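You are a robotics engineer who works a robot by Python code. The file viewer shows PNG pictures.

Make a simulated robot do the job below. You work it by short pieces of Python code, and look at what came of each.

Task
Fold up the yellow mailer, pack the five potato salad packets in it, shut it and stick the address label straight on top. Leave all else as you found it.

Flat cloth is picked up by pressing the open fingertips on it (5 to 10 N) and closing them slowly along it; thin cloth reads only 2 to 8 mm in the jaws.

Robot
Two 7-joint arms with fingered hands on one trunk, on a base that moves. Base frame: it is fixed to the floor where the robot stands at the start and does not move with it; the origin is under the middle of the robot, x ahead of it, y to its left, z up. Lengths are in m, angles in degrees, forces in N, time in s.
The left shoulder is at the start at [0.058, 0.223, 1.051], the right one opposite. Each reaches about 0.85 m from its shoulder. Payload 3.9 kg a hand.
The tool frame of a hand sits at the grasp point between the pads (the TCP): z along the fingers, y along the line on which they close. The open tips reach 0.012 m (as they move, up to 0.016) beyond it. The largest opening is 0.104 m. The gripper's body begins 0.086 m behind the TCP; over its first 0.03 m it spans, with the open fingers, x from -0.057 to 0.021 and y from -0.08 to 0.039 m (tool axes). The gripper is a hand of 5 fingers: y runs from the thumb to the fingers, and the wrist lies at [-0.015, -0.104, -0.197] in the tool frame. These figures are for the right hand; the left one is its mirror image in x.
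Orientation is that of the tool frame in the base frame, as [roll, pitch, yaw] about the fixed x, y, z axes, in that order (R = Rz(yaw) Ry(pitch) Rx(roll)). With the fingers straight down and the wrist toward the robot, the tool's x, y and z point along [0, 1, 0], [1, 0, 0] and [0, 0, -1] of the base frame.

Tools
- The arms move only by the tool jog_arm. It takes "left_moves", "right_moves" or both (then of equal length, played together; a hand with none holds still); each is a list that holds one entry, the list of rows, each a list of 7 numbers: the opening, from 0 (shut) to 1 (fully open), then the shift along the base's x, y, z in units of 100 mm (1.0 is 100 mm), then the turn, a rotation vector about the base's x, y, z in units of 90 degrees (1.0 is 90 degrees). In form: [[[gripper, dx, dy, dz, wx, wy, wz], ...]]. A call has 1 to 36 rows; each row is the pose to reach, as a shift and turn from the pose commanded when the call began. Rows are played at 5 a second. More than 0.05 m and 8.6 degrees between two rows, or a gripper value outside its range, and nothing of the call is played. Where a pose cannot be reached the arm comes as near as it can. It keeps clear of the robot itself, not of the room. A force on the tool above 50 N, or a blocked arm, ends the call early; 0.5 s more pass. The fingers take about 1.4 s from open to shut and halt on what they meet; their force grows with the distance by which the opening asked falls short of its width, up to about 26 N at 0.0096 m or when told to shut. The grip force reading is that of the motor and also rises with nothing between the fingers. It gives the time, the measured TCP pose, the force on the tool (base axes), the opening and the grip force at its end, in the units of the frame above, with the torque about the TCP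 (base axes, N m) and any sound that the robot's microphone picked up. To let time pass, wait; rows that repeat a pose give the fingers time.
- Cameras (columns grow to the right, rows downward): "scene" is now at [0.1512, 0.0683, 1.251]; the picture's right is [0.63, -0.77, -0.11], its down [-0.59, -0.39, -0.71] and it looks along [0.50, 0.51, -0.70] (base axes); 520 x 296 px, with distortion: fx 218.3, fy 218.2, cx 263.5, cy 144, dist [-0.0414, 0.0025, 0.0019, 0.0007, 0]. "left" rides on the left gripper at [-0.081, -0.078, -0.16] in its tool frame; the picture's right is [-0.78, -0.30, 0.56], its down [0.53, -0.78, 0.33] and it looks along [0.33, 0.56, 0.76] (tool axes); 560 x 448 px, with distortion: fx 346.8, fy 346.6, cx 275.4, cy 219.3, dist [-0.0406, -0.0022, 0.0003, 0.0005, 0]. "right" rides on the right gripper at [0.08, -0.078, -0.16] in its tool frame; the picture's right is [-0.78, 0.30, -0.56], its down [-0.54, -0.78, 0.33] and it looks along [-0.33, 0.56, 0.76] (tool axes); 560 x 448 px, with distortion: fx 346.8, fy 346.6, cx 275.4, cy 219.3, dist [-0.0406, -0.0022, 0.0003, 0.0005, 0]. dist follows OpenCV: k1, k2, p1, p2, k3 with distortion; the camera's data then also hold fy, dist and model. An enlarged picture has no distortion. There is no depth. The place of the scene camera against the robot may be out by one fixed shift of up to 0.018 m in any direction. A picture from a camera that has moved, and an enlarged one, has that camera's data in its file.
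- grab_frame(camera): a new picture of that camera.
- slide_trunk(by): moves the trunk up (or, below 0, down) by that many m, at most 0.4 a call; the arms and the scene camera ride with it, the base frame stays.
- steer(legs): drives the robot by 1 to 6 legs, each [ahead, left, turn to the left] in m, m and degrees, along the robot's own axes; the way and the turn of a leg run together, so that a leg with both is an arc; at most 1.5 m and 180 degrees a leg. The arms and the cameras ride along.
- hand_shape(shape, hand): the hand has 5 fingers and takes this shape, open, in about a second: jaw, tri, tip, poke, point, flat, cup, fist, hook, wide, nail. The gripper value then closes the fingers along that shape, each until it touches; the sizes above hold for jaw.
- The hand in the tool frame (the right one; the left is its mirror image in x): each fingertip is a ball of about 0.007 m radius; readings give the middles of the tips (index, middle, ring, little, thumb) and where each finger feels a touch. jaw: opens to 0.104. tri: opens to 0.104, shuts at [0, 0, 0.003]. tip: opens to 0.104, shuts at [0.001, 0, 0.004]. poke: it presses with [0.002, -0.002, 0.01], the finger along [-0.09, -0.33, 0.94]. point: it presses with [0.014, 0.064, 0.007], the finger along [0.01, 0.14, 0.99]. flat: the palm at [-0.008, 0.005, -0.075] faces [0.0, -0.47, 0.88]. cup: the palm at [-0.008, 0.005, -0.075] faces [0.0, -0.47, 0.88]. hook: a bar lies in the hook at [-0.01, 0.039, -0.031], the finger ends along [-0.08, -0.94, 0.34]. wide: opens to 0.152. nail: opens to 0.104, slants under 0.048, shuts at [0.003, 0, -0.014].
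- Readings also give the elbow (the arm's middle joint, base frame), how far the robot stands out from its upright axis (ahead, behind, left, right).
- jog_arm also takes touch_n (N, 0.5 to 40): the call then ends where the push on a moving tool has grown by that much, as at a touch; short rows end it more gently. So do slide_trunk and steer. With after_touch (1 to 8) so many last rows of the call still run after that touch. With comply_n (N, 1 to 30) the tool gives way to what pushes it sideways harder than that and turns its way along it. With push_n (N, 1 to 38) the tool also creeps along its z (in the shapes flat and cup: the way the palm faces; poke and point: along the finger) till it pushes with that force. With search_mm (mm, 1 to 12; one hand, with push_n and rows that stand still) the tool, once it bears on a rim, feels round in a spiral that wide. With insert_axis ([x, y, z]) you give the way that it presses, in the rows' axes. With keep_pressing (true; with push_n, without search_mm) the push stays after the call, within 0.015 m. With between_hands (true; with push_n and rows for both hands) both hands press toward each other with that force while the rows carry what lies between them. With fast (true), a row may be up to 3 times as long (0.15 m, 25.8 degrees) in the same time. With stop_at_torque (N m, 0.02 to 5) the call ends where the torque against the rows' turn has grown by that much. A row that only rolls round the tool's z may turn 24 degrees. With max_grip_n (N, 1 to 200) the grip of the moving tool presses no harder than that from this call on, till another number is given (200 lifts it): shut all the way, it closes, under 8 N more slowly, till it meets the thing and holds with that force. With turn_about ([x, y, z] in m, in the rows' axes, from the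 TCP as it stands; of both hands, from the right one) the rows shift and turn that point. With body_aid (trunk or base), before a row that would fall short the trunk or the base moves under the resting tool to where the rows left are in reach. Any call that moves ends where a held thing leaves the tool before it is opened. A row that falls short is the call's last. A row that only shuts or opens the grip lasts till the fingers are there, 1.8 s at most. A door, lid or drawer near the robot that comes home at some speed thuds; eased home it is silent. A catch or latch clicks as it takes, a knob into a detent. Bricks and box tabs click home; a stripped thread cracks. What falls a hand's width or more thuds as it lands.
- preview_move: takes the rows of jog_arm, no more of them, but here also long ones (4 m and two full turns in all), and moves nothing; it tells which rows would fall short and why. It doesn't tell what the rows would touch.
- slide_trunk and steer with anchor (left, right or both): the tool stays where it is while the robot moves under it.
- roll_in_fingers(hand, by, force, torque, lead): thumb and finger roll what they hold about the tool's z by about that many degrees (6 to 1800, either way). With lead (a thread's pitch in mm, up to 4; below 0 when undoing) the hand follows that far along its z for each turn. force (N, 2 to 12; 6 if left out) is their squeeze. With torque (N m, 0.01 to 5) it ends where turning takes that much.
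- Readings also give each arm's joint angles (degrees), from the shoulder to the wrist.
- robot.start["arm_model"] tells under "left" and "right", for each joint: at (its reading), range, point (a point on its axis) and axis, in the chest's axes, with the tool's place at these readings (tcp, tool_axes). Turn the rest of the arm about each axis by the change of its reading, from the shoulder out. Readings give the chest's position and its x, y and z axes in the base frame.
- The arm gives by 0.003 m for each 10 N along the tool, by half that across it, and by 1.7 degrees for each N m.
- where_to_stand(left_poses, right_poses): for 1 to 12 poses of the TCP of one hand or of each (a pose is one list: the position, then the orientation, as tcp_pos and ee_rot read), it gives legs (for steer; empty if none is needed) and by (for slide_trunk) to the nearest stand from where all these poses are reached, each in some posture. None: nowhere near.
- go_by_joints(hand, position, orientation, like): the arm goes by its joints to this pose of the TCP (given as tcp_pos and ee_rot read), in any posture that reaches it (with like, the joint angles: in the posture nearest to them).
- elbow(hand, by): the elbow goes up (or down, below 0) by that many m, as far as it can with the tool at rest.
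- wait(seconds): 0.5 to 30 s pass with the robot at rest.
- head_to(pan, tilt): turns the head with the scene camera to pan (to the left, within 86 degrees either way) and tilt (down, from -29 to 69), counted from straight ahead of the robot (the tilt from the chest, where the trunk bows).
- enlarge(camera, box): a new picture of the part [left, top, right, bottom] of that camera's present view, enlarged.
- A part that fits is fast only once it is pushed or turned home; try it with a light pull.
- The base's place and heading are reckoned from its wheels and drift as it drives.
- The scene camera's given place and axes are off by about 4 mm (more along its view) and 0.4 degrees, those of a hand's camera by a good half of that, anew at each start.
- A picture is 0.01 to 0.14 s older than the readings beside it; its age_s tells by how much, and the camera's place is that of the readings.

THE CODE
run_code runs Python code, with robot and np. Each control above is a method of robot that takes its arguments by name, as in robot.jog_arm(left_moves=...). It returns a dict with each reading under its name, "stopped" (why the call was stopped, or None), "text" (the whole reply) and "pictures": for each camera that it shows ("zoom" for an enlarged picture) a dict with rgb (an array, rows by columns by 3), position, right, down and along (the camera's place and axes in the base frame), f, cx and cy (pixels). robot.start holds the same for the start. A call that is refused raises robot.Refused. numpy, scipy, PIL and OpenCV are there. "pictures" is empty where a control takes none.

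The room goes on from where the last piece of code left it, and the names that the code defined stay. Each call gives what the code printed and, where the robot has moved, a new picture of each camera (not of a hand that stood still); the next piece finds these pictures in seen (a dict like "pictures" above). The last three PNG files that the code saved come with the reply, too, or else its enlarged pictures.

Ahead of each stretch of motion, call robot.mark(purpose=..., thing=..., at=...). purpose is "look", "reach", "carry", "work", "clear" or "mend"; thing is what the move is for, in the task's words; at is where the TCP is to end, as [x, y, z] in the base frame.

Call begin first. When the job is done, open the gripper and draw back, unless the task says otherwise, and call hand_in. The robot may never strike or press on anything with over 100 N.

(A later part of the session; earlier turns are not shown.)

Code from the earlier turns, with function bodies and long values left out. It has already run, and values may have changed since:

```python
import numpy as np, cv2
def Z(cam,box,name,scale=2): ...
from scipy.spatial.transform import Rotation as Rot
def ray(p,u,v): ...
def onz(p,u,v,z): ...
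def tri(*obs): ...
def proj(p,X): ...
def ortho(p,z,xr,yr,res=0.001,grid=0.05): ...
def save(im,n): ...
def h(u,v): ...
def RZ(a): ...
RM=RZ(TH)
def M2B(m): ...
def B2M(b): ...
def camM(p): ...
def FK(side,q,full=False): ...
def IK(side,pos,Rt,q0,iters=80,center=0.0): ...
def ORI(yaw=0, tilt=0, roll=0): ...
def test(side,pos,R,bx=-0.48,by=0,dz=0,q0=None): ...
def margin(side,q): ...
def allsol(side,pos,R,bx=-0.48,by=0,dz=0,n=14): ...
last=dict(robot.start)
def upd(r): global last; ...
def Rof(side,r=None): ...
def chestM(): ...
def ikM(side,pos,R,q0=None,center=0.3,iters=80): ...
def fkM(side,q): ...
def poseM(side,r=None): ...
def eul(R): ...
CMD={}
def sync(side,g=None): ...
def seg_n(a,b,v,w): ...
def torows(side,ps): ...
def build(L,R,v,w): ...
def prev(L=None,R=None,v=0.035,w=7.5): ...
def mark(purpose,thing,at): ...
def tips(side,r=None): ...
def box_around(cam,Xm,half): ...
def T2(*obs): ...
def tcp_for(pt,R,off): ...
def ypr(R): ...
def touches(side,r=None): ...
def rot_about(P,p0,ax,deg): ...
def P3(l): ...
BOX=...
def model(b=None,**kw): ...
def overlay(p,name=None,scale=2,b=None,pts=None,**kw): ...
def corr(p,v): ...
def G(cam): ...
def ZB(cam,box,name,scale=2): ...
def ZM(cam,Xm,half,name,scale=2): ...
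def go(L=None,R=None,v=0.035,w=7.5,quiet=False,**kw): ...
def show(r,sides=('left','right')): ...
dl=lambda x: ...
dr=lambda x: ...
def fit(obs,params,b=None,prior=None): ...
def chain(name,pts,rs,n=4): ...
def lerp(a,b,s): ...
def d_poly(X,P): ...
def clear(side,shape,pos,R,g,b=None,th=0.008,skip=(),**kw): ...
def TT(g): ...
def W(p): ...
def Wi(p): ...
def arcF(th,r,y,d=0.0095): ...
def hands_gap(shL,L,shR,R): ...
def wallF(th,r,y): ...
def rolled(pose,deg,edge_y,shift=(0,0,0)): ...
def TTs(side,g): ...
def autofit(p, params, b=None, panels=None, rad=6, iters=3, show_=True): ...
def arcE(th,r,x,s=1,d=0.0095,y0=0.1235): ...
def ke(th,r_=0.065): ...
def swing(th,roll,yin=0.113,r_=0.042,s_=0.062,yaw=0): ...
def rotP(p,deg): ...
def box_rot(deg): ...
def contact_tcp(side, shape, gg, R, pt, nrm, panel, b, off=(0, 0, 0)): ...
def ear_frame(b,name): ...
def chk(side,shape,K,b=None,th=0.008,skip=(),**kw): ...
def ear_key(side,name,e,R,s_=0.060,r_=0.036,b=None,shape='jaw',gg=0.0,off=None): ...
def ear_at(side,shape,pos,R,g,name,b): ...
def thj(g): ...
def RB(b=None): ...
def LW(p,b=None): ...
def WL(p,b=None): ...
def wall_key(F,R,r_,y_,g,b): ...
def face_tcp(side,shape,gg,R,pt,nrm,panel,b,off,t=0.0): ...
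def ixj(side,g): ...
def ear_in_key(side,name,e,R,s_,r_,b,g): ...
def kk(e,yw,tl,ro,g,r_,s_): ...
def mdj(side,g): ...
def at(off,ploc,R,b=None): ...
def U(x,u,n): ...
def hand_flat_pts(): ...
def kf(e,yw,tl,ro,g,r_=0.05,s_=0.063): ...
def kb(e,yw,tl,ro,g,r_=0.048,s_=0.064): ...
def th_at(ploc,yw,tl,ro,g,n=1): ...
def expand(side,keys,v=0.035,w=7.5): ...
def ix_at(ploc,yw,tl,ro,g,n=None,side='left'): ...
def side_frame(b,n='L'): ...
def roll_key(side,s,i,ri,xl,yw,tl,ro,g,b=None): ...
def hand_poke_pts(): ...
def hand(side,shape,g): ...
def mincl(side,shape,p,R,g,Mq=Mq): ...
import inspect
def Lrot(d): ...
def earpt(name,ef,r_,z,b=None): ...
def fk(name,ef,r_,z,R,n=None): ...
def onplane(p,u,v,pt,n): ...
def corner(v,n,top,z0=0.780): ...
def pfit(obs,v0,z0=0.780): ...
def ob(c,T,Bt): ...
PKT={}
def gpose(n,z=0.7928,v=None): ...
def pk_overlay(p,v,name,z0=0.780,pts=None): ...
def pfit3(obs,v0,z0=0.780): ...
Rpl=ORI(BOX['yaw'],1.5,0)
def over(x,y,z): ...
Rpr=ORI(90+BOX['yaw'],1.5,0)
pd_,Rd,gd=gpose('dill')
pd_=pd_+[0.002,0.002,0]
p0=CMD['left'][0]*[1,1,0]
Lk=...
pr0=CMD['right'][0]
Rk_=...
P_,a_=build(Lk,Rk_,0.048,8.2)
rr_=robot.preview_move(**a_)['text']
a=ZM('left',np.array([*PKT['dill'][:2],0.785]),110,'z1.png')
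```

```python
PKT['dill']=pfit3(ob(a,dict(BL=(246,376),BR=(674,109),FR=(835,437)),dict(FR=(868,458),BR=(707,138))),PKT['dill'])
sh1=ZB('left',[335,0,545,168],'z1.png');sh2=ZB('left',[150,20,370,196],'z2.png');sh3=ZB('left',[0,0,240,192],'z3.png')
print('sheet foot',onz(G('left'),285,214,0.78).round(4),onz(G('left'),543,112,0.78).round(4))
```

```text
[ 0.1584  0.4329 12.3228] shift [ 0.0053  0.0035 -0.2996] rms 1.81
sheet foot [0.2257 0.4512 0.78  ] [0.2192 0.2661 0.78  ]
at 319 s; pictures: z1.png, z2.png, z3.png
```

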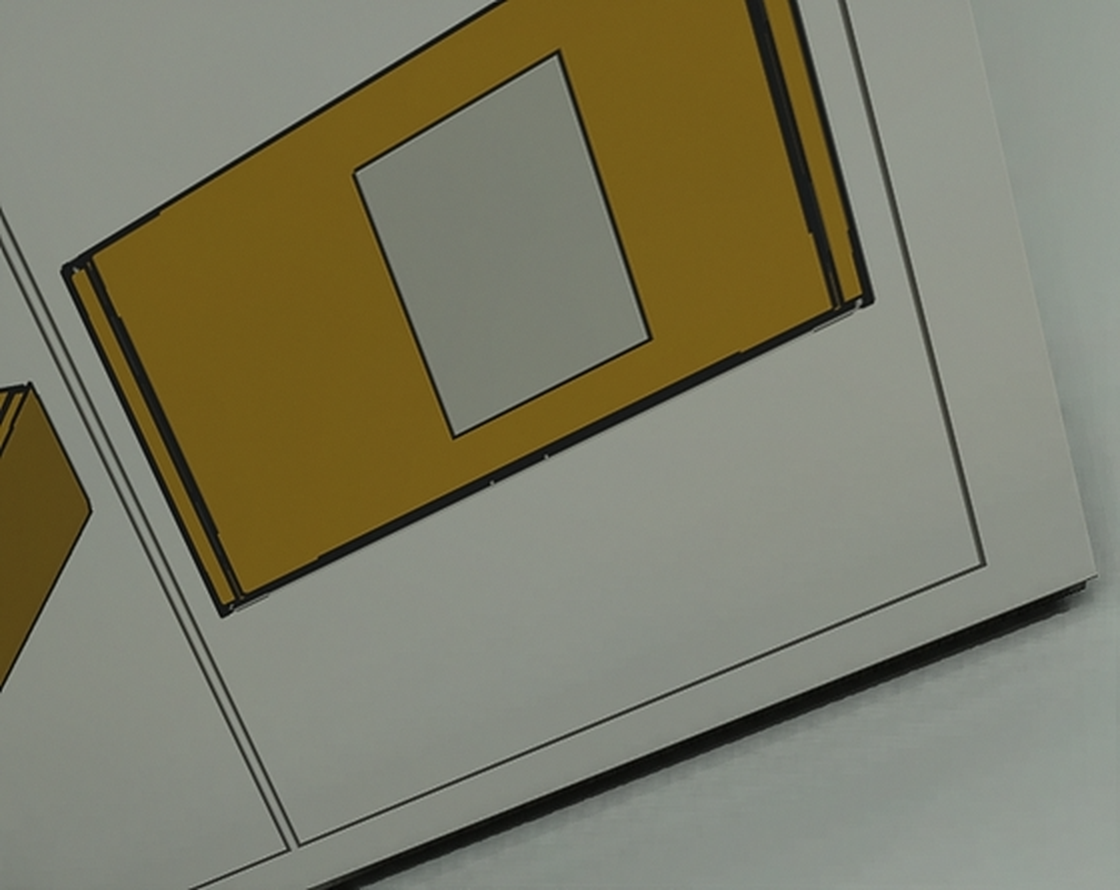

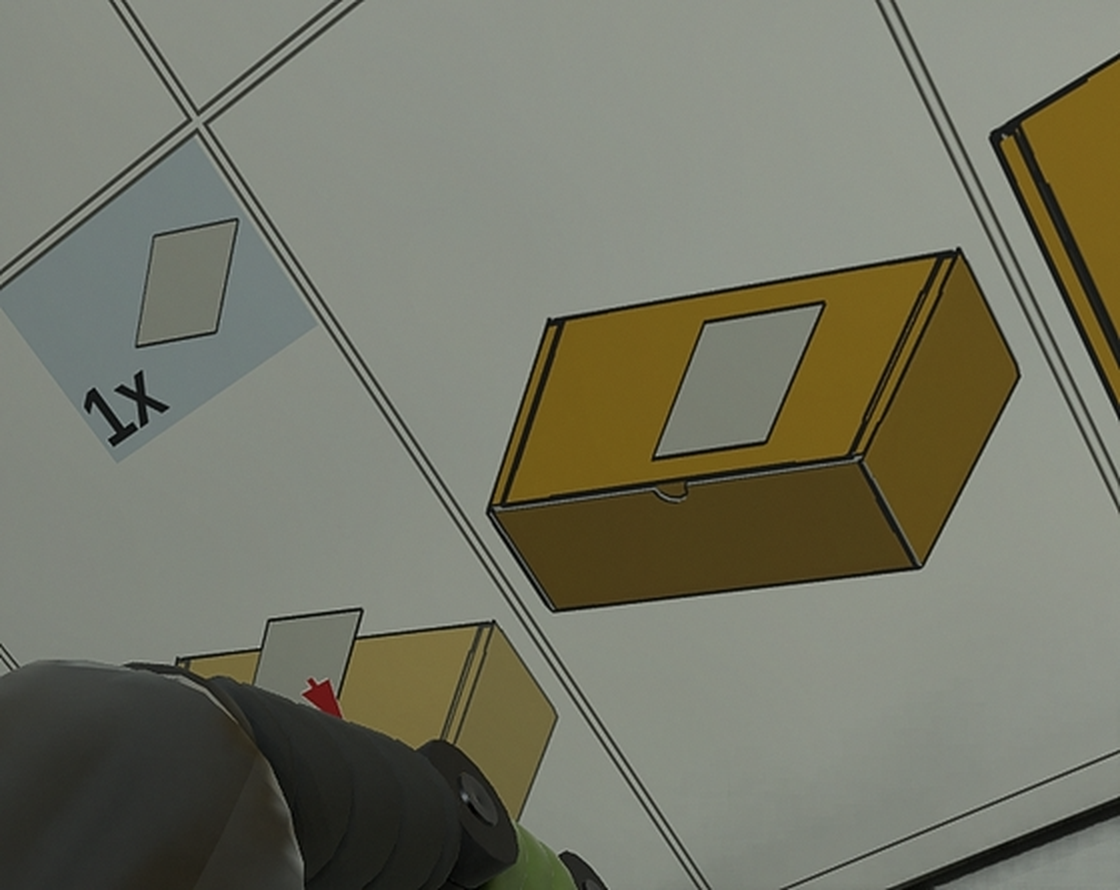

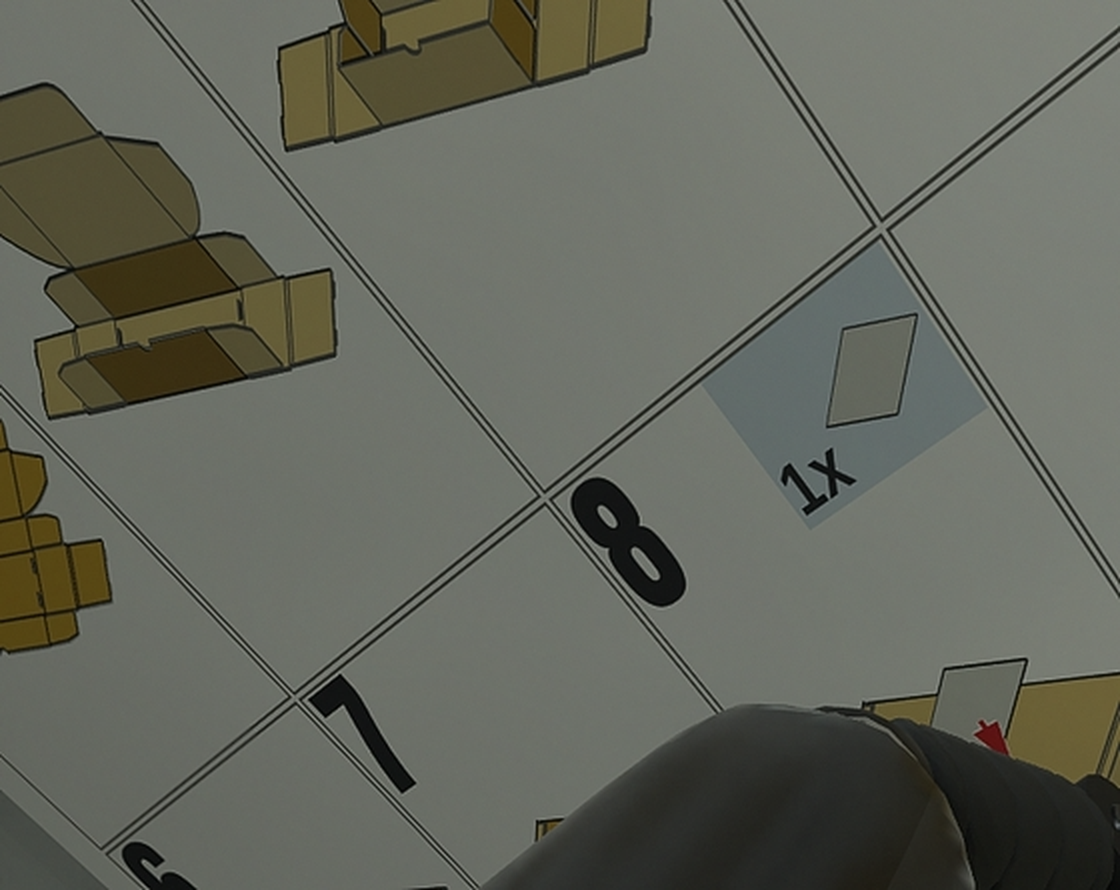

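```python
pd_,Rd,gd=gpose('dill',z=0.7922);pd_=pd_-[0.001,0.0005,0]
Lk=[(pd_+[-0.001,0,0.022],Rd,gd,2),(pd_+[0,0,0.006],Rd,gd,1),(pd_,Rd,gd,2),(pd_,Rd,gd,1),(pd_,Rd,0.0,4)]
p0=CMD['right'][0]*[1,1,0]
Rk_=[(p0+[0,0,0.7972],None,0.0,1),(p0+[0,0,0.7972],None,0.62,2),(p0+[0,0,0.812],None,0.62,1),(p0+[0,0,0.902],None,0.62,2),(np.array([-0.05,-0.235,0.905]),ORI(70,1.5,0),0.66,4)]
rr_=robot.preview_move(**build(Lk,Rk_,0.048,8.2)[1])['text'];print(rr_[:60])
if 'every row' in rr_:
    mark('reach','dill packet',pd_)
    r=go(L=Lk,R=Rk_,v=0.048,w=8.2,max_grip_n=9)
```

```text
every row is in reach
left fingertips at the last pose, as n
  off left [0.0022 0.0018 0.0022] 0.1
t 322.6 stopped None
left M [0.1603 0.4312 0.7944] [12.6, 1.5, 0.1] F [-0.5  0.1 -0.6] open 0.046 grip 9.0 q [52, 30, -22, 49, 31, -55, 9]
   index [0.1918 0.4314 0.7915] thumb [0.1291 0.4239 0.7897]
right M [-0.0508 -0.2346  0.9041] [70.2, 1.5, 0.3] F [-1.2 -0.3  0.4] open 0.0688 grip 0.0 q [100, 64, -111, 103, -62, 45, 134]
   index [-0.0425 -0.1935  0.9012] thumb [-0.0651 -0.2739  0.8999]
   touch left [[0.1859, 0.4312, 0.7909], [0.1825, 0.4481, 0.7905], [0.1785, 0.4628, 0.7934], None, [0.1354, 0.4256, 0.7905]]
at 323 s; pictures: scene, right, left
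```

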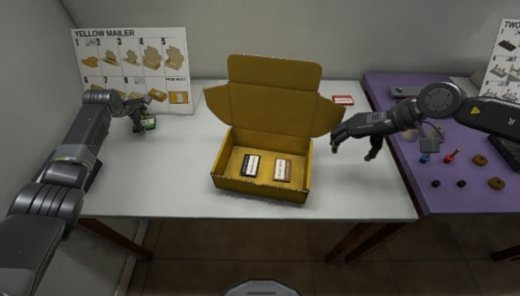

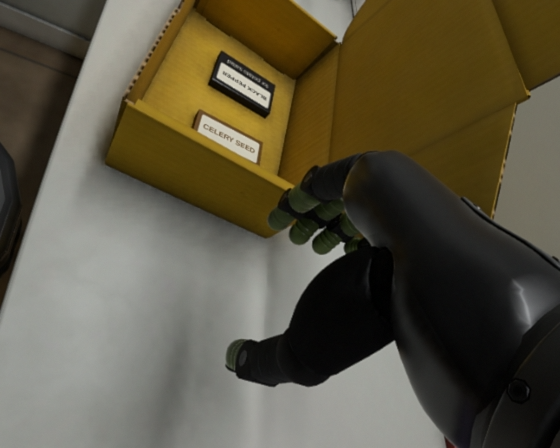

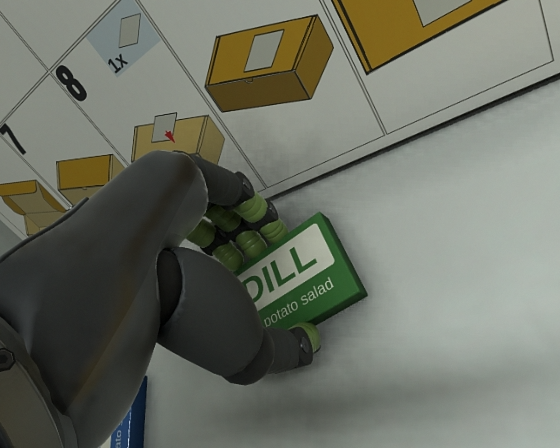

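```python
def go(L=None,R=None,v=0.035,w=7.5,quiet=False,**kw):
    P,a=build(L,R,v,w)
    r=upd(robot.jog_arm(**a,**kw))
    for s in P:
        p,Rm=poseM(s)
        if r['stopped'] or 'push_n' in kw or 'comply_n' in kw: CMD[s]=[p,Rm,P[s][-1][2]]
        else:
            CMD[s]=list(P[s][-1]);e=p-CMD[s][0];ea=np.degrees(Rot.from_matrix(Rm@CMD[s][1].T).magnitude())
            if np.linalg.norm(e)>0.002 or ea>0.8: print('  off',s,e.round(4),round(ea,1))
    if not quiet: show(r,list(P))
    return r
def ok(L=None,R=None,v=0.048,w=8.2):
    t=robot.preview_move(**build(L,R,v,w)[1])['text']
    if 'every row' not in t: print(t[:500])
    return 'every row' in t
p0=CMD['left'][0].copy()
Lk=[(p0+[-0.003,0,0.014],None,0.0,1),(np.array([0.10,0.385,0.85]),ORI(9,1.5,0),0.0,2),(np.array([-0.005,0.235,0.903]),ORI(-2,1.5,0),0.0,5),(over(-0.003,0.14,0.907),Rpl,0.0,3),(over(0.003,0.058,0.899),Rpl,0.0,2),(over(0.004,0.047,0.868),Rpl,0.0,1),(over(0.004,0.047,0.818),Rpl,0.0,2),(over(0.004,0.047,0.8088),Rpl,0.0,2)]
for p,R,g in expand('left',Lk,0.048,8.2):
    c=clear('left','jaw',p,R,0.5,th=0.015,skip=('bottom',))
    if c:print(p.round(3),c)
if ok(Lk):
    mark('carry','dill packet',over(0.004,0.047,0.8088))
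    r=go(L=Lk,v=0.048,w=8.2)
    zs=ZB('scene',[200,110,330,215],'z3.png')
```

```text
[0.157 0.431 0.808] {'sheet': ('ix2', 12)}
t 327.2 stopped None
left M [-0.0154  0.0346  0.8076] [-9.0, 1.3, -0.2] F [-0.  -1.4  1.8] open 0.0457 grip 9.4 q [36, 15, -48, 104, 11, -85, 42]
   index [0.0139 0.0231 0.8046] thumb [-0.0471  0.0392  0.803 ]
   touch left [[0.0088, 0.0249, 0.8042], [0.0104, 0.0418, 0.8041], [0.0128, 0.057, 0.8066], None, [-0.0409, 0.039, 0.804]]
at 327 s; pictures: scene, left, z3.png
```

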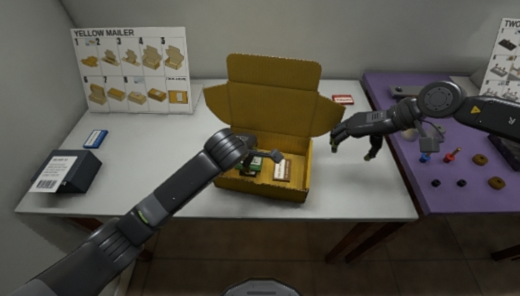

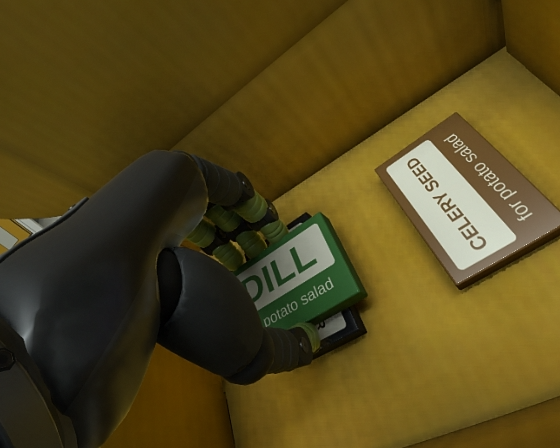

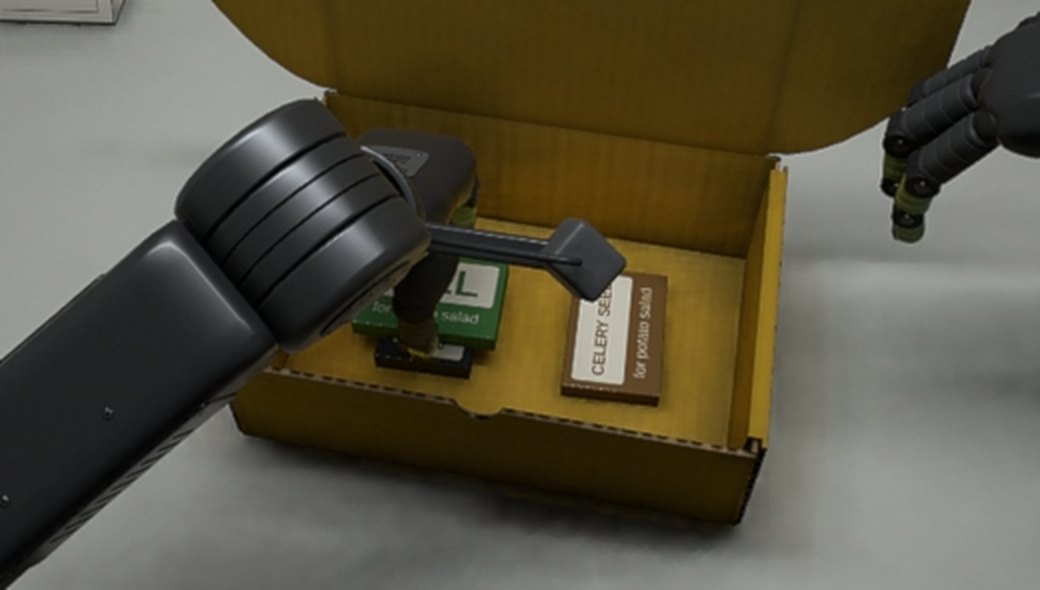

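```python
pk,Rk2_,gk=gpose('paprika',z=0.7922)
for D in(0.10,0.12,0.14):
    t=pk-[D,0,0]
    keys=[(np.array([0.03,-0.32,0.89]),ORI(40,1.5,0),gk),(t+[-0.01,0,0.06],Rk2_,gk),(t,Rk2_,gk)]
    print(D,robot.preview_move(**build(None,keys,0.048,8.2)[1])['text'].split('\n')[0][:400])
    for q0 in(None,[55,25,-40,45,-30,-55,10]):
        q,e,pts=ikM('right',t,Rk2_,q0);print('   ',np.round(q),np.round(e,4),pts[3].round(2))
print(robot.where_to_stand(right_poses=[list(M2B(pk))+list(np.degrees(Rot.from_matrix(RM@Rk2_).as_euler('xyz')))])['text'])
```

```text
0.1 every row is in reach
    [  90.   22. -144.   36.  -40.   21.  171.] 0.0302 [-0.17 -0.34  1.13]
    [ 59.  17. -17.  36.  27. -53.  -7.] 0.0 [-0.2  -0.31  1.  ]
0.12 every row is in reach
    [ 102.   21. -146.   52.  -17.   11.  168.] 0.1575 [-0.17 -0.33  1.19]
    [ 53.  19. -17.  48.  27. -57.  -4.] 0.0 [-0.22 -0.33  0.97]
0.14 every row is in reach
    [  48.   17.   -6.   57. -159.   63.  171.] 0.0104 [-0.24 -0.32  0.95]
    [ 49.  21. -16.  57.  27. -60.  -1.] 0.0 [-0.24 -0.34  0.96]
legs: [[0.15, -0.075, 0.0]]
by: -0.1
at 327 s; pictures: scene
```

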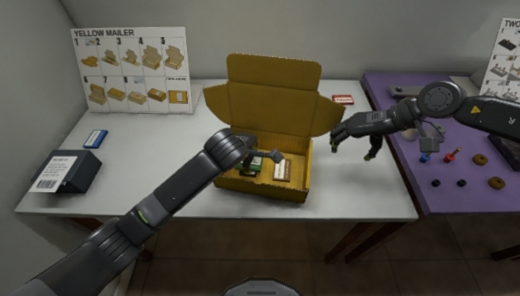

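```python
D=0.11
PKT['yogurt'][:2]+=[0.004,0.004]
py,Ry,gy=gpose('yogurt',z=0.792)
p0=CMD['left'][0]*[1,1,0]
Lk=[(p0+[0,0,0.8088],None,0.6,2),(p0+[0,0,0.825],None,0.6,1),(p0+[0,0,0.903],None,0.62,2),(np.array([-0.02,0.25,0.912]),ORI(-5,1.5,0),0.8,5),(np.array([py[0]-D-0.005,py[1]-0.01,0.915]),Ry,gy,7)]
Rk_=[(np.array([0.02,-0.32,0.895]),ORI(42,1.5,0),gk,8),(np.array([pk[0]-D-0.02,pk[1],0.865]),Rk2_,gk,9)]
P_,a_=build(Lk,Rk_,0.048,8.2)
q=None
for l,r_ in zip(P_['left'],P_['right']):
    q,e,pts=ikM('left',l[0],l[1],q)
    print(l[0].round(3),clear('left','jaw',*l,th=0.03,skip=('bottom',)),'elbow',pts[3].round(2),r_[0].round(3),clear('right','jaw',*r_,th=0.03))
print(ok(Lk,Rk_+[(pk-[D,0,0],Rk2_,gk,3)]))
```

```text
[-0.017  0.034  0.809] {'eBL': ('l2', 23), 'sL': ('l2', 23), 'tL': ('l2', 18), 'iL': ('l2', 20), 'table': ('thtip', 18)} elbow [-0.28  0.31  0.92] [-0.041 -0.246  0.904] {'dR': ('l1', 12)}
[-0.017  0.034  0.809] {'eBL': ('l2', 23), 'sL': ('l2', 24), 'tL': ('l2', 19), 'iL': ('l2', 20), 'table': ('thtip', 18)} elbow [-0.27  0.32  0.93] [-0.032 -0.256  0.903] {'dR': ('l1', 18)}
[-0.017  0.034  0.825] {'eBL': ('l1', 23), 'sL': ('l1', 25), 'tL': ('l1', 20), 'iL': ('l1', 21)} elbow [-0.25  0.33  0.96] [-0.024 -0.267  0.901] {'dR': ('r1', 25)}
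[-0.017  0.034  0.864] {'eBL': ('ltip', 30), 'sL': ('ltip', 29), 'tL': ('ltip', 25), 'iL': ('ltip', 25)} elbow [-0.22  0.35  1.  ] [-0.015 -0.277  0.9  ] {'dR': ('m1', 30)}
[-0.017  0.034  0.903] {} elbow [-0.2   0.36  1.05] [-0.006 -0.288  0.899] {}
[-0.017  0.077  0.905] {} elbow [-0.22  0.4   1.08] [ 0.003 -0.299  0.898] {}
[-0.018  0.12   0.907] {'sL': ('thtip', 28), 'tL': ('thtip', 29), 'iL': ('thtip', 29)} elbow [-0.24  0.43  1.09] [ 0.011 -0.309  0.896] {}
[-0.019  0.164  0.908] {} elbow [-0.27  0.46  1.09] [ 0.02  -0.32   0.895] {}
[-0.019  0.207  0.91 ] {} elbow [-0.3   0.48  1.1 ] [ 0.037 -0.32   0.892] {}
[-0.02   0.25   0.912] {} elbow [-0.33  0.5   1.1 ] [ 0.055 -0.32   0.888] {}
[-0.021  0.296  0.912] {} elbow [-0.36  0.52  1.11] [ 0.072 -0.32   0.885] {}
[-0.022  0.342  0.913] {} elbow [-0.38  0.53  1.12] [ 0.09  -0.32   0.882] {}
[-0.023  0.388  0.913] {} elbow [-0.41  0.54  1.13] [ 0.107 -0.32   0.878] {}
[-0.023  0.434  0.914] {} elbow [-0.42  0.54  1.13] [ 0.125 -0.32   0.875] {}
[-0.024  0.48   0.914] {} elbow [-0.43  0.54  1.14] [ 0.142 -0.32   0.872] {}
[-0.025  0.526  0.915] {'disp': ('thtip', 28)} elbow [-0.44  0.54  1.14] [ 0.16  -0.32   0.868] {}
[-0.026  0.572  0.915] {'disp': ('thtip', 29)} elbow [-0.43  0.54  1.14] [ 0.177 -0.32   0.865] {}
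right hand would fall short: row 14, 15, 16, 17, 18, 19, 20 (row 14: joint 3, 7 at its end (1 is at the shoulder); short by 0.017 m and 5.0 degrees; another posture of the arm reaches the last pose; with body_aid the robot looks for a place from which the rows are in reach)
left fingertips at the last pose, as now bent (base frame): [[0.391, 0.738, 0.91], [0.384, 0.753, 0.91], [0.377, 0.767, 0.915], [0.366, 0.78, 0.926], [0.332, 0.716, 0.91]]
right fingertips at the last pose, as now bent (base 
False
at 327 s; pictures: scene
```

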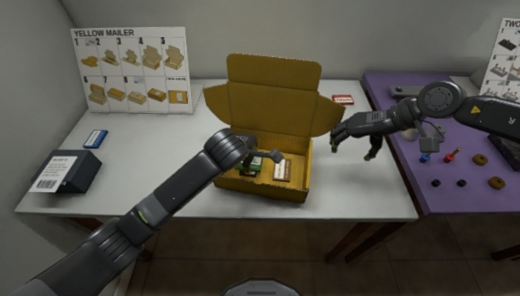

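```python
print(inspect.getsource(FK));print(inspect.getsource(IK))
def fkM(side,q):
    cp,ca=chestM();p,R,pts=FK(side,q,True);return ca@p+cp,ca@R,pts@ca.T+cp
pt=np.array([pk[0]-D-0.02,pk[1],0.875])
q0=np.array(last['right_joint angles'],float)
for like in([55,25,-20,60,25,-62,0],[65,35,-50,60,10,-50,45],[70,40,-70,60,10,-40,60]):
    q1,e,_=ikM('right',pt,Rk2_,like,center=0.0);print(np.round(q1),e)
    for s in np.linspace(0,1,9):
        p,R,pts=fkM('right',q0+(q1-q0)*s);print('   ',p.round(3),np.round(ypr(R)),clear('right','jaw',p,R,0.66,th=0.04),pts[3].round(2))
```

```text
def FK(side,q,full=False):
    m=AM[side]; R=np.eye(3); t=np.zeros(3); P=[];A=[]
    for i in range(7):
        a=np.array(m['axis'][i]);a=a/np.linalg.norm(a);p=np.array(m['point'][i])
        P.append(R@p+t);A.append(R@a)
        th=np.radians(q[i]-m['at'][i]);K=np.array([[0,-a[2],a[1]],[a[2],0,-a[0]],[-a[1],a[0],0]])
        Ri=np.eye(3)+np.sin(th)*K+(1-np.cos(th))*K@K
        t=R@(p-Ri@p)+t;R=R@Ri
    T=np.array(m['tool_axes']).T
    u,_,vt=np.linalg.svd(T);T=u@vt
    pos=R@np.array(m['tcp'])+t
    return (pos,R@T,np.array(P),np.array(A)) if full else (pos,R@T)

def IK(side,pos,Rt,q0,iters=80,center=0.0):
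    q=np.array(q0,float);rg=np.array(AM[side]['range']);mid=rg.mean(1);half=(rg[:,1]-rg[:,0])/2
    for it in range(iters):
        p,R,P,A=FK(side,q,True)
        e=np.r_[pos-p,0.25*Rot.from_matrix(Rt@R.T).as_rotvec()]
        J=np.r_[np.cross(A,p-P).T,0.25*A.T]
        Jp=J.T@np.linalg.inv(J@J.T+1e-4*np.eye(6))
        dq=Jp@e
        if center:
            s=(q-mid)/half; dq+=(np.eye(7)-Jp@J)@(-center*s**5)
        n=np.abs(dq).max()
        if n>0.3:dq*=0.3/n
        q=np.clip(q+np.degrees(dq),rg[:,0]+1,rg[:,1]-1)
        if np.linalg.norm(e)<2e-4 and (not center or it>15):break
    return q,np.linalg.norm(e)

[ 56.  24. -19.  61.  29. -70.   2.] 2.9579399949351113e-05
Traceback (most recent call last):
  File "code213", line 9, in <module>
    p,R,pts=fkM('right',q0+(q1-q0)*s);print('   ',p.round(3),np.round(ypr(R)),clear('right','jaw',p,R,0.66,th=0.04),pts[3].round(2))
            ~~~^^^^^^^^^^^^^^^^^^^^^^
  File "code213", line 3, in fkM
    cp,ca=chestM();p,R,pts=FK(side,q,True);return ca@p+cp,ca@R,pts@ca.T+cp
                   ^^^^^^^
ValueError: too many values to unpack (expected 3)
at 327 s; pictures: none, as the robot has not moved
```

```python
def fkM(side,q):
    cp,ca=chestM();p,R,pts,_=FK(side,q,True);return ca@p+cp,ca@R,pts@ca.T+cp
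for like in([55,25,-20,60,25,-62,0],[65,35,-50,60,10,-50,45],[70,40,-70,60,10,-40,60]):
    q1,e,_=ikM('right',pt,Rk2_,like,center=0.0);print(np.round(q1),e)
    for s in np.linspace(0,1,9):
        p,R,pts=fkM('right',q0+(q1-q0)*s);print('   ',p.round(3),np.round(ypr(R)),clear('right','jaw',p,R,0.66,th=0.04),pts[3].round(2))
```

```text
[ 56.  24. -19.  61.  29. -70.   2.] 2.9579399949351113e-05
    [-0.051 -0.237  0.905] [70.  2.  0.] {'dR': ('l0', 20)} [-0.32 -0.51  1.17]
    [ 0.035 -0.172  0.979] [ 69.  22. -14.] {'lid': ('m1', -8), 'tuck': ('m1', 1), 'dR': ('m1', -8)} [-0.29 -0.5   1.16]
    [ 0.112 -0.141  1.067] [ 57.  42. -24.] {'tuck': ('ix2', 21)} [-0.27 -0.48  1.15]
    [ 0.177 -0.153  1.143] [ 36.  60. -27.] {} [-0.25 -0.46  1.13]
    [ 0.229 -0.205  1.181] [ 16.  68. -22.] {} [-0.23 -0.44  1.1 ]
    [ 0.261 -0.273  1.161] [  1.  62. -15.] {} [-0.22 -0.42  1.08]
    [ 0.266 -0.328  1.085] [ -7.  46. -11.] {} [-0.22 -0.4   1.05]
    [ 0.238 -0.345  0.979] [-6. 24. -8.] {} [-0.22 -0.37  1.02]
    [ 0.177 -0.32   0.875] [ 2.  2. -0.] {} [-0.22 -0.35  0.99]
[ 66.  36. -51.  61.  50. -60.  15.] 2.4344989783444522e-05
    [-0.051 -0.237  0.905] [70.  2.  0.] {'dR': ('l0', 20)} [-0.32 -0.51  1.17]
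    [ 0.02  -0.188  0.958] [67. 20. -8.] {'lid': ('mtip', 6), 'tuck': ('m2', 27), 'dR': ('mtip', -8)} [-0.3  -0.5   1.16]
    [ 0.093 -0.169  1.018] [ 57.  36. -14.] {'tuck': ('ix2', 18), 'dR': ('th1', 25)} [-0.28 -0.49  1.15]
    [ 0.16  -0.184  1.067] [ 41.  48. -17.] {} [-0.27 -0.48  1.14]
    [ 0.214 -0.226  1.088] [ 24.  54. -14.] {} [-0.25 -0.46  1.12]
    [ 0.246 -0.278  1.071] [ 10.  50. -11.] {} [-0.24 -0.45  1.1 ]
    [ 0.251 -0.32   1.018] [ 1. 38. -8.] {} [-0.23 -0.44  1.08]
    [ 0.227 -0.336  0.945] [-2. 21. -6.] {} [-0.23 -0.42  1.06]
    [ 0.177 -0.32   0.875] [ 2.  2. -0.] {} [-0.23 -0.41  1.04]
[ 77.  40. -76.  61.  64. -51.  22.] 4.724918887305437e-06
    [-0.051 -0.237  0.905] [70.  2.  0.] {'dR': ('l0', 20)} [-0.32 -0.51  1.17]
    [ 0.01  -0.195  0.947] [67. 18. -4.] {'lid': ('mtip', 15), 'dR': ('r2', -8)} [-0.3  -0.5   1.17]
    [ 0.077 -0.181  0.992] [57. 32. -9.] {'lid': ('ix1', 24), 'tuck': ('ix2', 22), 'dR': ('th1', 6)} [-0.29 -0.49  1.16]
    [ 0.142 -0.195  1.027] [ 44.  42. -10.] {} [-0.27 -0.48  1.15]
    [ 0.196 -0.232  1.04 ] [29. 46. -9.] {} [-0.26 -0.47  1.14]
    [ 0.229 -0.277  1.025] [15. 43. -7.] {} [-0.25 -0.46  1.13]
    [ 0.237 -0.315  0.984] [ 5. 33. -6.] {} [-0.24 -0.45  1.12]
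    [ 0.218 -0.331  0.928] [ 1. 18. -4.] {} [-0.23 -0.44  1.1 ]
    [ 0.177 -0.32   0.875] [ 2.  2. -0.] {} [-0.22 -0.42  1.09]
at 327 s; pictures: none, as the robot has not moved
```

```python
def simq(side,rows,q=None,center=0.1):
    q=np.array(last[side+'_joint angles'] if q is None else q,float);out=[]
    for p,R,g in rows:
        q,e,pts=ikM(side,p,R,q,center=center,iters=20);out.append((q.copy(),e))
    return out
fin=(np.array([pk[0]-D-0.02,pk[1],0.865]),Rk2_,gk)
test=[(pk-[D,0,0],Rk2_,gk),(pk-[D+0.05,0,-0.05],ORI(-25,0,0),gk)]
for k1,k2 in[((40,25,0),(10,35,0)),((40,30,0),(5,45,0)),((35,35,0),(0,55,0)),((30,20,0),(-5,30,0)),((30,30,0),(-10,40,0))]:
    keys=[(np.array([0.02,-0.31,0.91]),ORI(*k1),gk),(np.array([0.11,-0.33,0.91]),ORI(*k2),gk),fin]
    n=len(expand('right',keys,0.048,8.2))
    t=robot.preview_move(**build(None,keys+test,0.048,8.2)[1])['text'].split('\n')[0]
    s=simq('right',expand('right',keys,0.048,8.2))
    print(k1,k2,n,t[:150],[tuple(np.round(x[0][4:]).astype(int).tolist()) for x in s[::3]])
```

```text
(40, 25, 0) (10, 35, 0) 14 every row is in reach [(-64, 42, 136), (-57, 25, 132), (-36, -5, 125), (11, -23, 84), (64, -36, 36)]
(40, 30, 0) (5, 45, 0) 17 every row is in reach [(-64, 42, 135), (-54, 27, 127), (-31, 7, 108), (-25, -20, 99), (12, -30, 71), (57, -41, 34)]
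(35, 35, 0) (0, 55, 0) 18 every row is in reach [(-64, 41, 135), (-52, 21, 125), (-13, 1, 84), (-25, -17, 75), (-3, -32, 64), (39, -43, 37)]
(30, 20, 0) (-5, 30, 0) 15 right hand would fall short: row 11, 12, 13, 18, 19, 20, 21 (row 11: joint 5, 7 at its end (1 is at the shoulder); short by 0.007 m and 3.0 degrees; a [(-67, 42, 140), (-79, 28, 157), (-124, 56, 171), (-163, 68, 154), (-163, 69, 171)]
(30, 30, 0) (-10, 40, 0) 17 every row is in reach [(-66, 41, 138), (-70, 20, 146), (-27, -11, 114), (-12, -37, 97), (2, -48, 84), (51, -44, 40)]
at 327 s; pictures: scene
```

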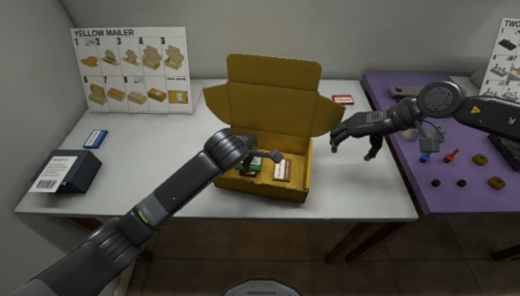

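```python
Rk_=[(np.array([0.015,-0.315,0.91]),ORI(40,30,0),gk),(np.array([0.11,-0.33,0.91]),ORI(6,43,0),gk),fin]
mc=[clear('right','jaw',*k,th=0.03) for k in expand('right',Rk_,0.048,8.2)];print(mc)
if ok(Lk,Rk_):
    mark('reach','yogurt starter and paprika packets',py)
    r=go(L=Lk,R=Rk_,v=0.048,w=8.2)
    print(r['left_elbow'],B2M(r['left_elbow']).round(3),B2M(r['right_elbow']).round(3),r['robot x, y, heading'])
    a=G('left');save(cv2.resize(a['rgb'],None,fx=2,fy=2,interpolation=cv2.INTER_CUBIC),'z1.png')
```

```text
[{'dR': ('l1', 16)}, {'dR': ('r1', 25)}, {}, {}, {}, {}, {}, {}, {}, {}, {}, {}, {}, {'dR': ('camtip', 29)}, {'dR': ('camtip', 18)}, {'dR': ('camtip', 24)}, {}]
  off left [ 0.002   0.0017 -0.0023] 0.5
  off right [-0.0013  0.0029  0.0014] 0.2
t 331.9 stopped None
left M [-0.024   0.574   0.9127] [-0.2, 1.1, -0.1] F [-0.2  0.8 -0.6] open 0.0952 grip 0.1 q [22, 62, 4, 80, 66, -71, -12]
   index [0.03   0.5676 0.9101] thumb [-0.0795  0.5746  0.9088]
right M [ 0.1761 -0.3171  0.8664] [2.4, 1.4, -0.1] F [0.8 0.2 0.5] open 0.0686 grip 0.1 q [87, 41, -100, 60, 76, -40, 27]
   index [ 0.2172 -0.3092  0.8634] thumb [ 0.1343 -0.3189  0.8623]
[0.0355, 0.5115, 1.0254] [-0.414  0.515  1.025] [-0.216 -0.423  1.131] [0.1703, 0.0074, 25.8]
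at 332 s; pictures: scene, right, left, z1.png
```

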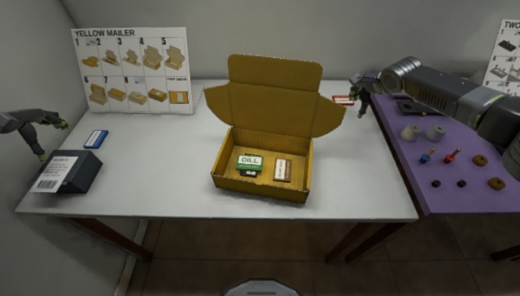

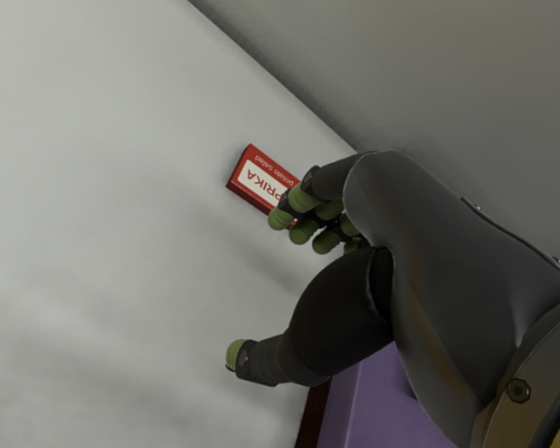

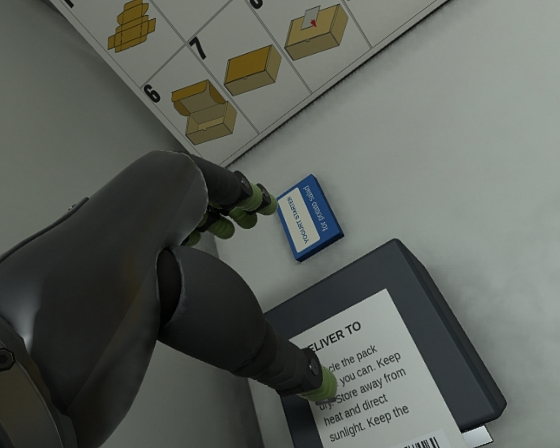

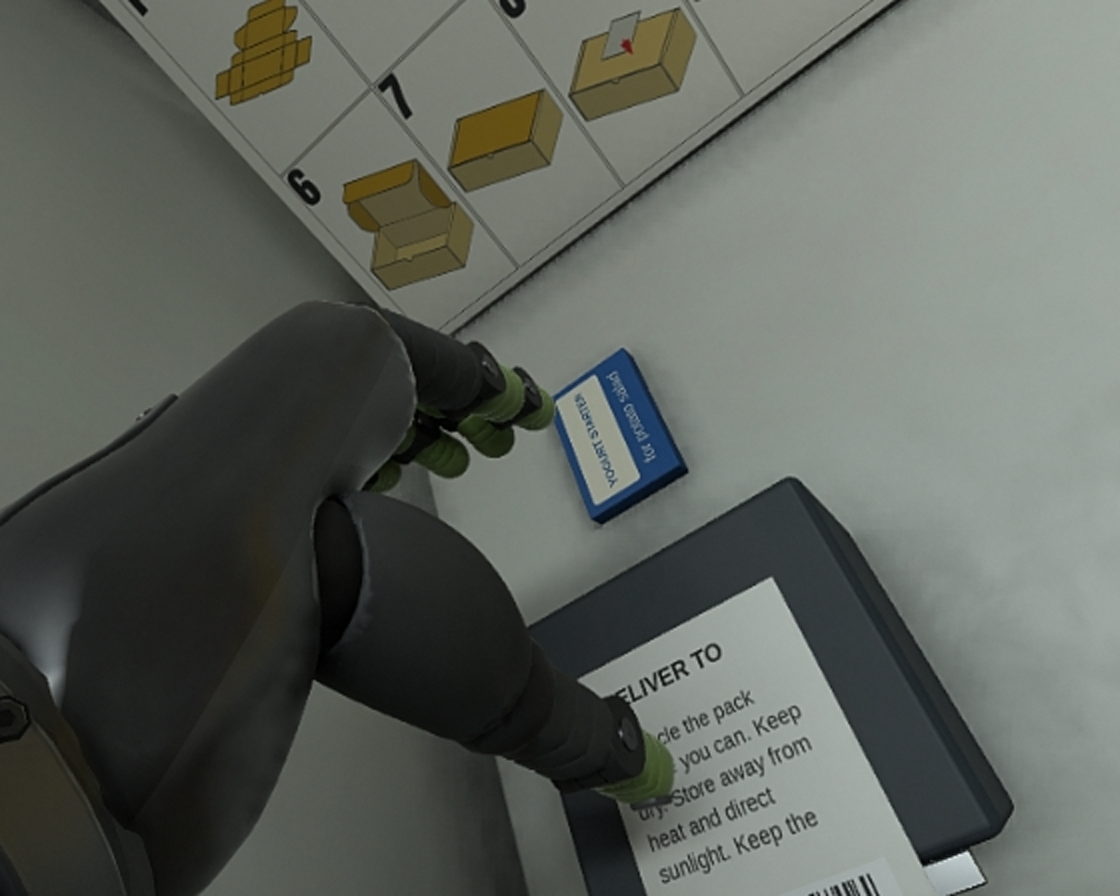

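```python
dl=ZB('left',[300,225,540,417+31],'z1.png');ds=ZB('scene',[15,135,125,205],'z2.png');dl2=ZB('left',[420,370,520,448],'z3.png')
```

```text
at 332 s; pictures: z1.png, z2.png, z3.png
```

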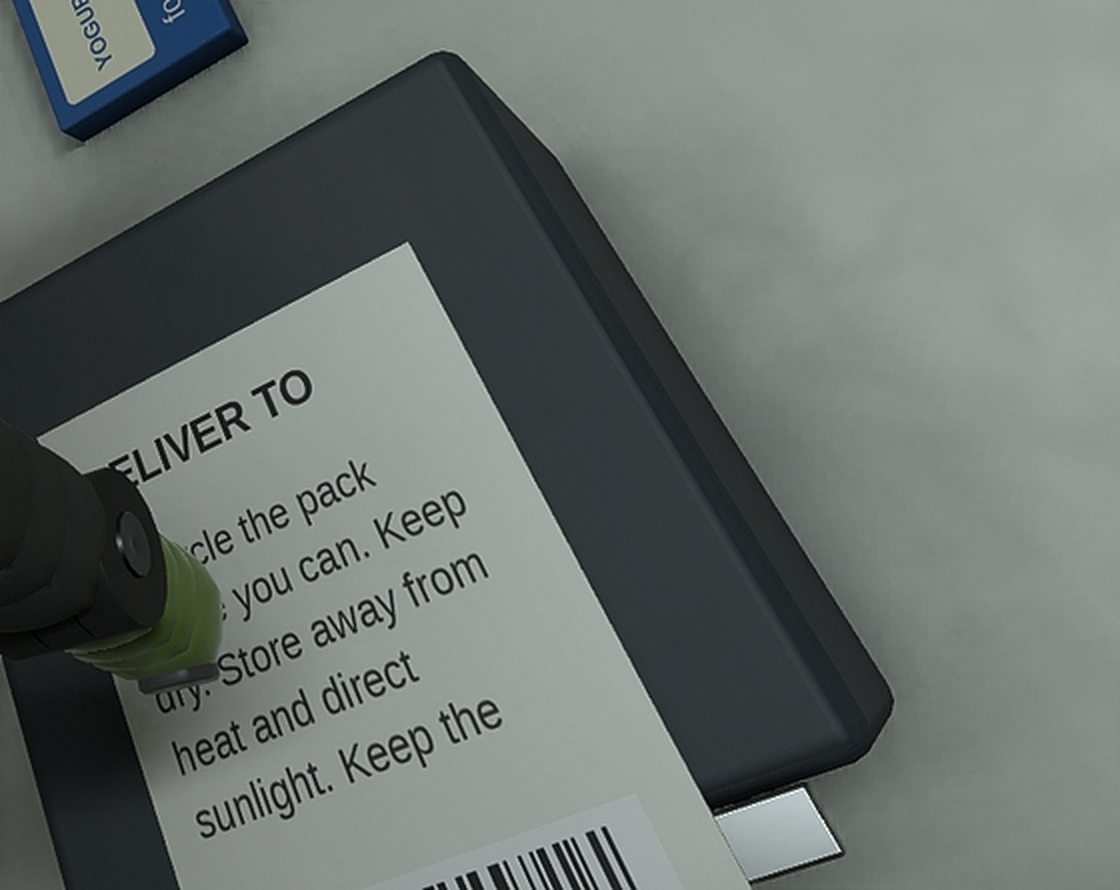

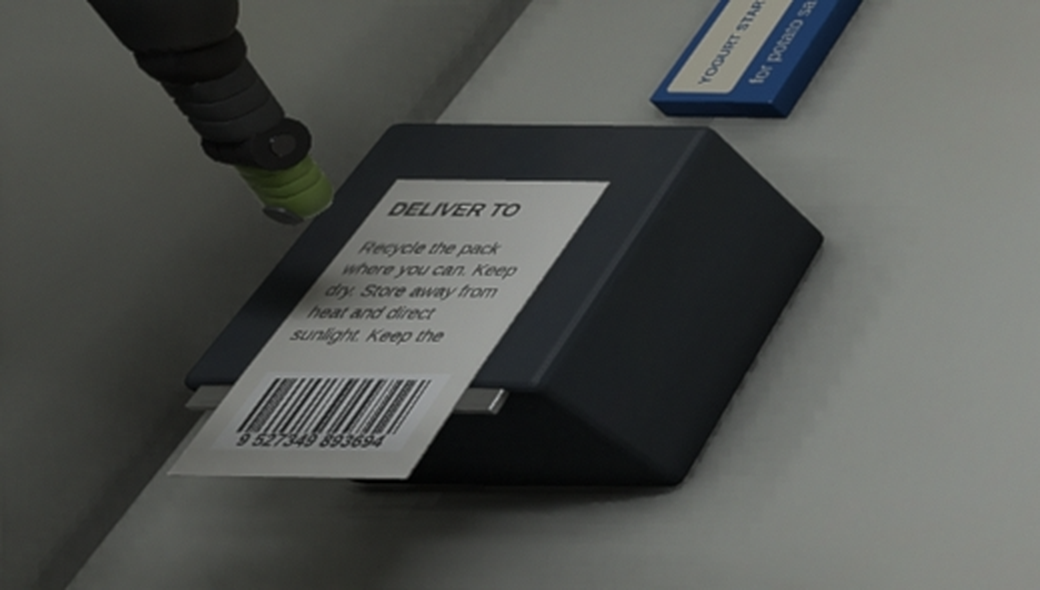

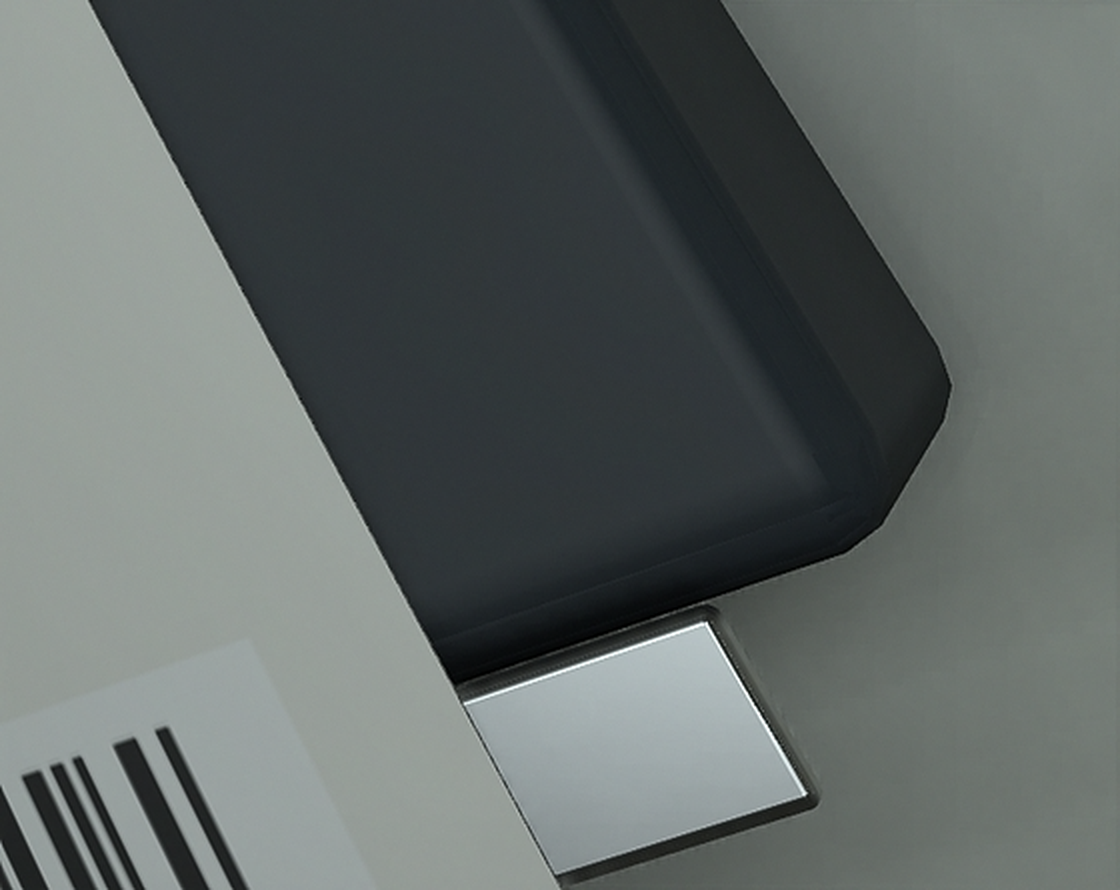

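```python
BR_,e=T2((dl,409,242),(ds,610,182));BL_,e2=T2((dl,36,438),(ds,397,180));print('label BR',BR_.round(4),e,'BL',BL_.round(4),e2)
print('disp top back right',T2((dl,447,55),(ds,706,128)),'front right',T2((dl,855,745),(ds,537,389)),'plate',T2((dl,843,853),(ds,495,402)))
zl=(BR_[2]+BL_[2])/2
LB=[onz(ds,*h(*uv),zl) for uv in[(397,180),(610,182),(411,479),(167,474)]];print(np.round(LB,4))
print('yogurt FR bottom',T2((dl,249,41),(ds,785,117)))
mark('reach','paprika and yogurt starter packets: drive closer',pk+[-0.02,0,0.07])
before={s:poseM(s) for s in('left','right')}
r=upd(robot.steer(legs=[[D,0,0]]));show(r);print(r['robot x, y, heading'])
```

```text
label BR [-0.034   0.5369  0.8486] [0.0009, 0.0009] BL [-0.0314  0.6192  0.8437] [0.0007, 0.0007]
disp top back right (array([-0.00900245,  0.51566707,  0.84883676]), [0.0013, 0.0013]) front right (array([-0.11637018,  0.51703663,  0.8455257 ]), [0.0003, 0.0003]) plate (array([-0.12475843,  0.52383287,  0.85023938]), [0.0015, 0.0015])
[[-0.0337  0.6164  0.8461]
 [-0.0333  0.5397  0.8461]
 [-0.1489  0.537   0.8461]
 [-0.1485  0.6152  0.8461]]
yogurt FR bottom (array([0.05318204, 0.5624418 , 0.77526461]), [0.0017, 0.0017])
t 333.6 stopped None
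left M [0.0916 0.5738 0.9109] [-0.2, 1.0, -0.1] F [ 0.9 -0.1 -0.5] open 0.0952 grip 0.0 q [22, 62, 4, 80, 66, -71, -12]
   index [0.1457 0.5674 0.9083] thumb [0.0362 0.5745 0.9071]
right M [ 0.29   -0.3169  0.8646] [2.5, 1.3, -0.1] F [-1.   1.2 -0.6] open 0.0686 grip 0.1 q [87, 40, -100, 60, 76, -40, 27]
   index [ 0.3312 -0.309   0.8615] thumb [ 0.2483 -0.3188  0.8606]
[0.2729, 0.0573, 25.6]
at 334 s; pictures: scene, right, left
```

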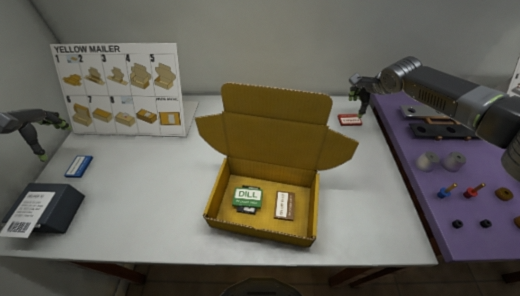

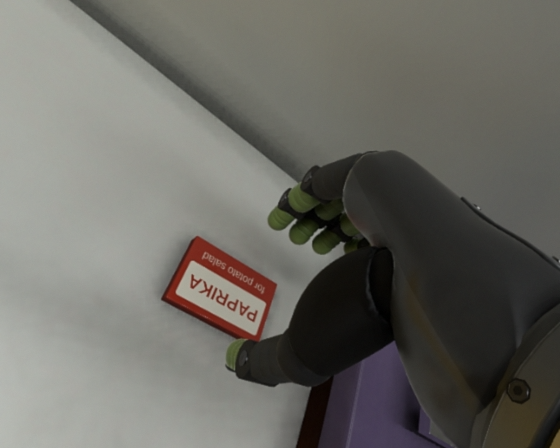

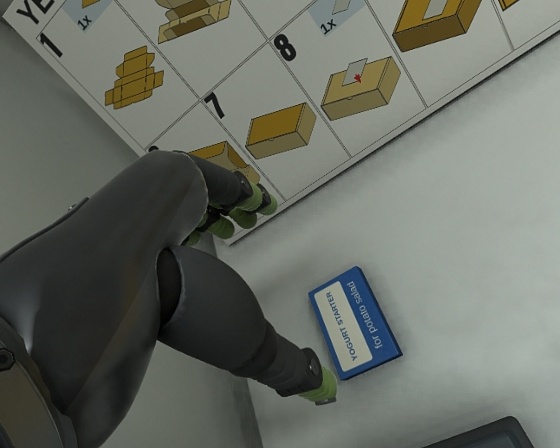

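```python
sync('left',gy);sync('right',gk)
a=ZM('left',np.array([*PKT['yogurt'][:2],0.785]),90,'z1.png');pk_overlay(a,PKT['yogurt'],'z1.png')
b=ZM('right',np.array([*PKT['paprika'][:2],0.785]),90,'z2.png');pk_overlay(b,PKT['paprika'],'z2.png')
```

```text
at 334 s; pictures: z1.png, z2.png
```

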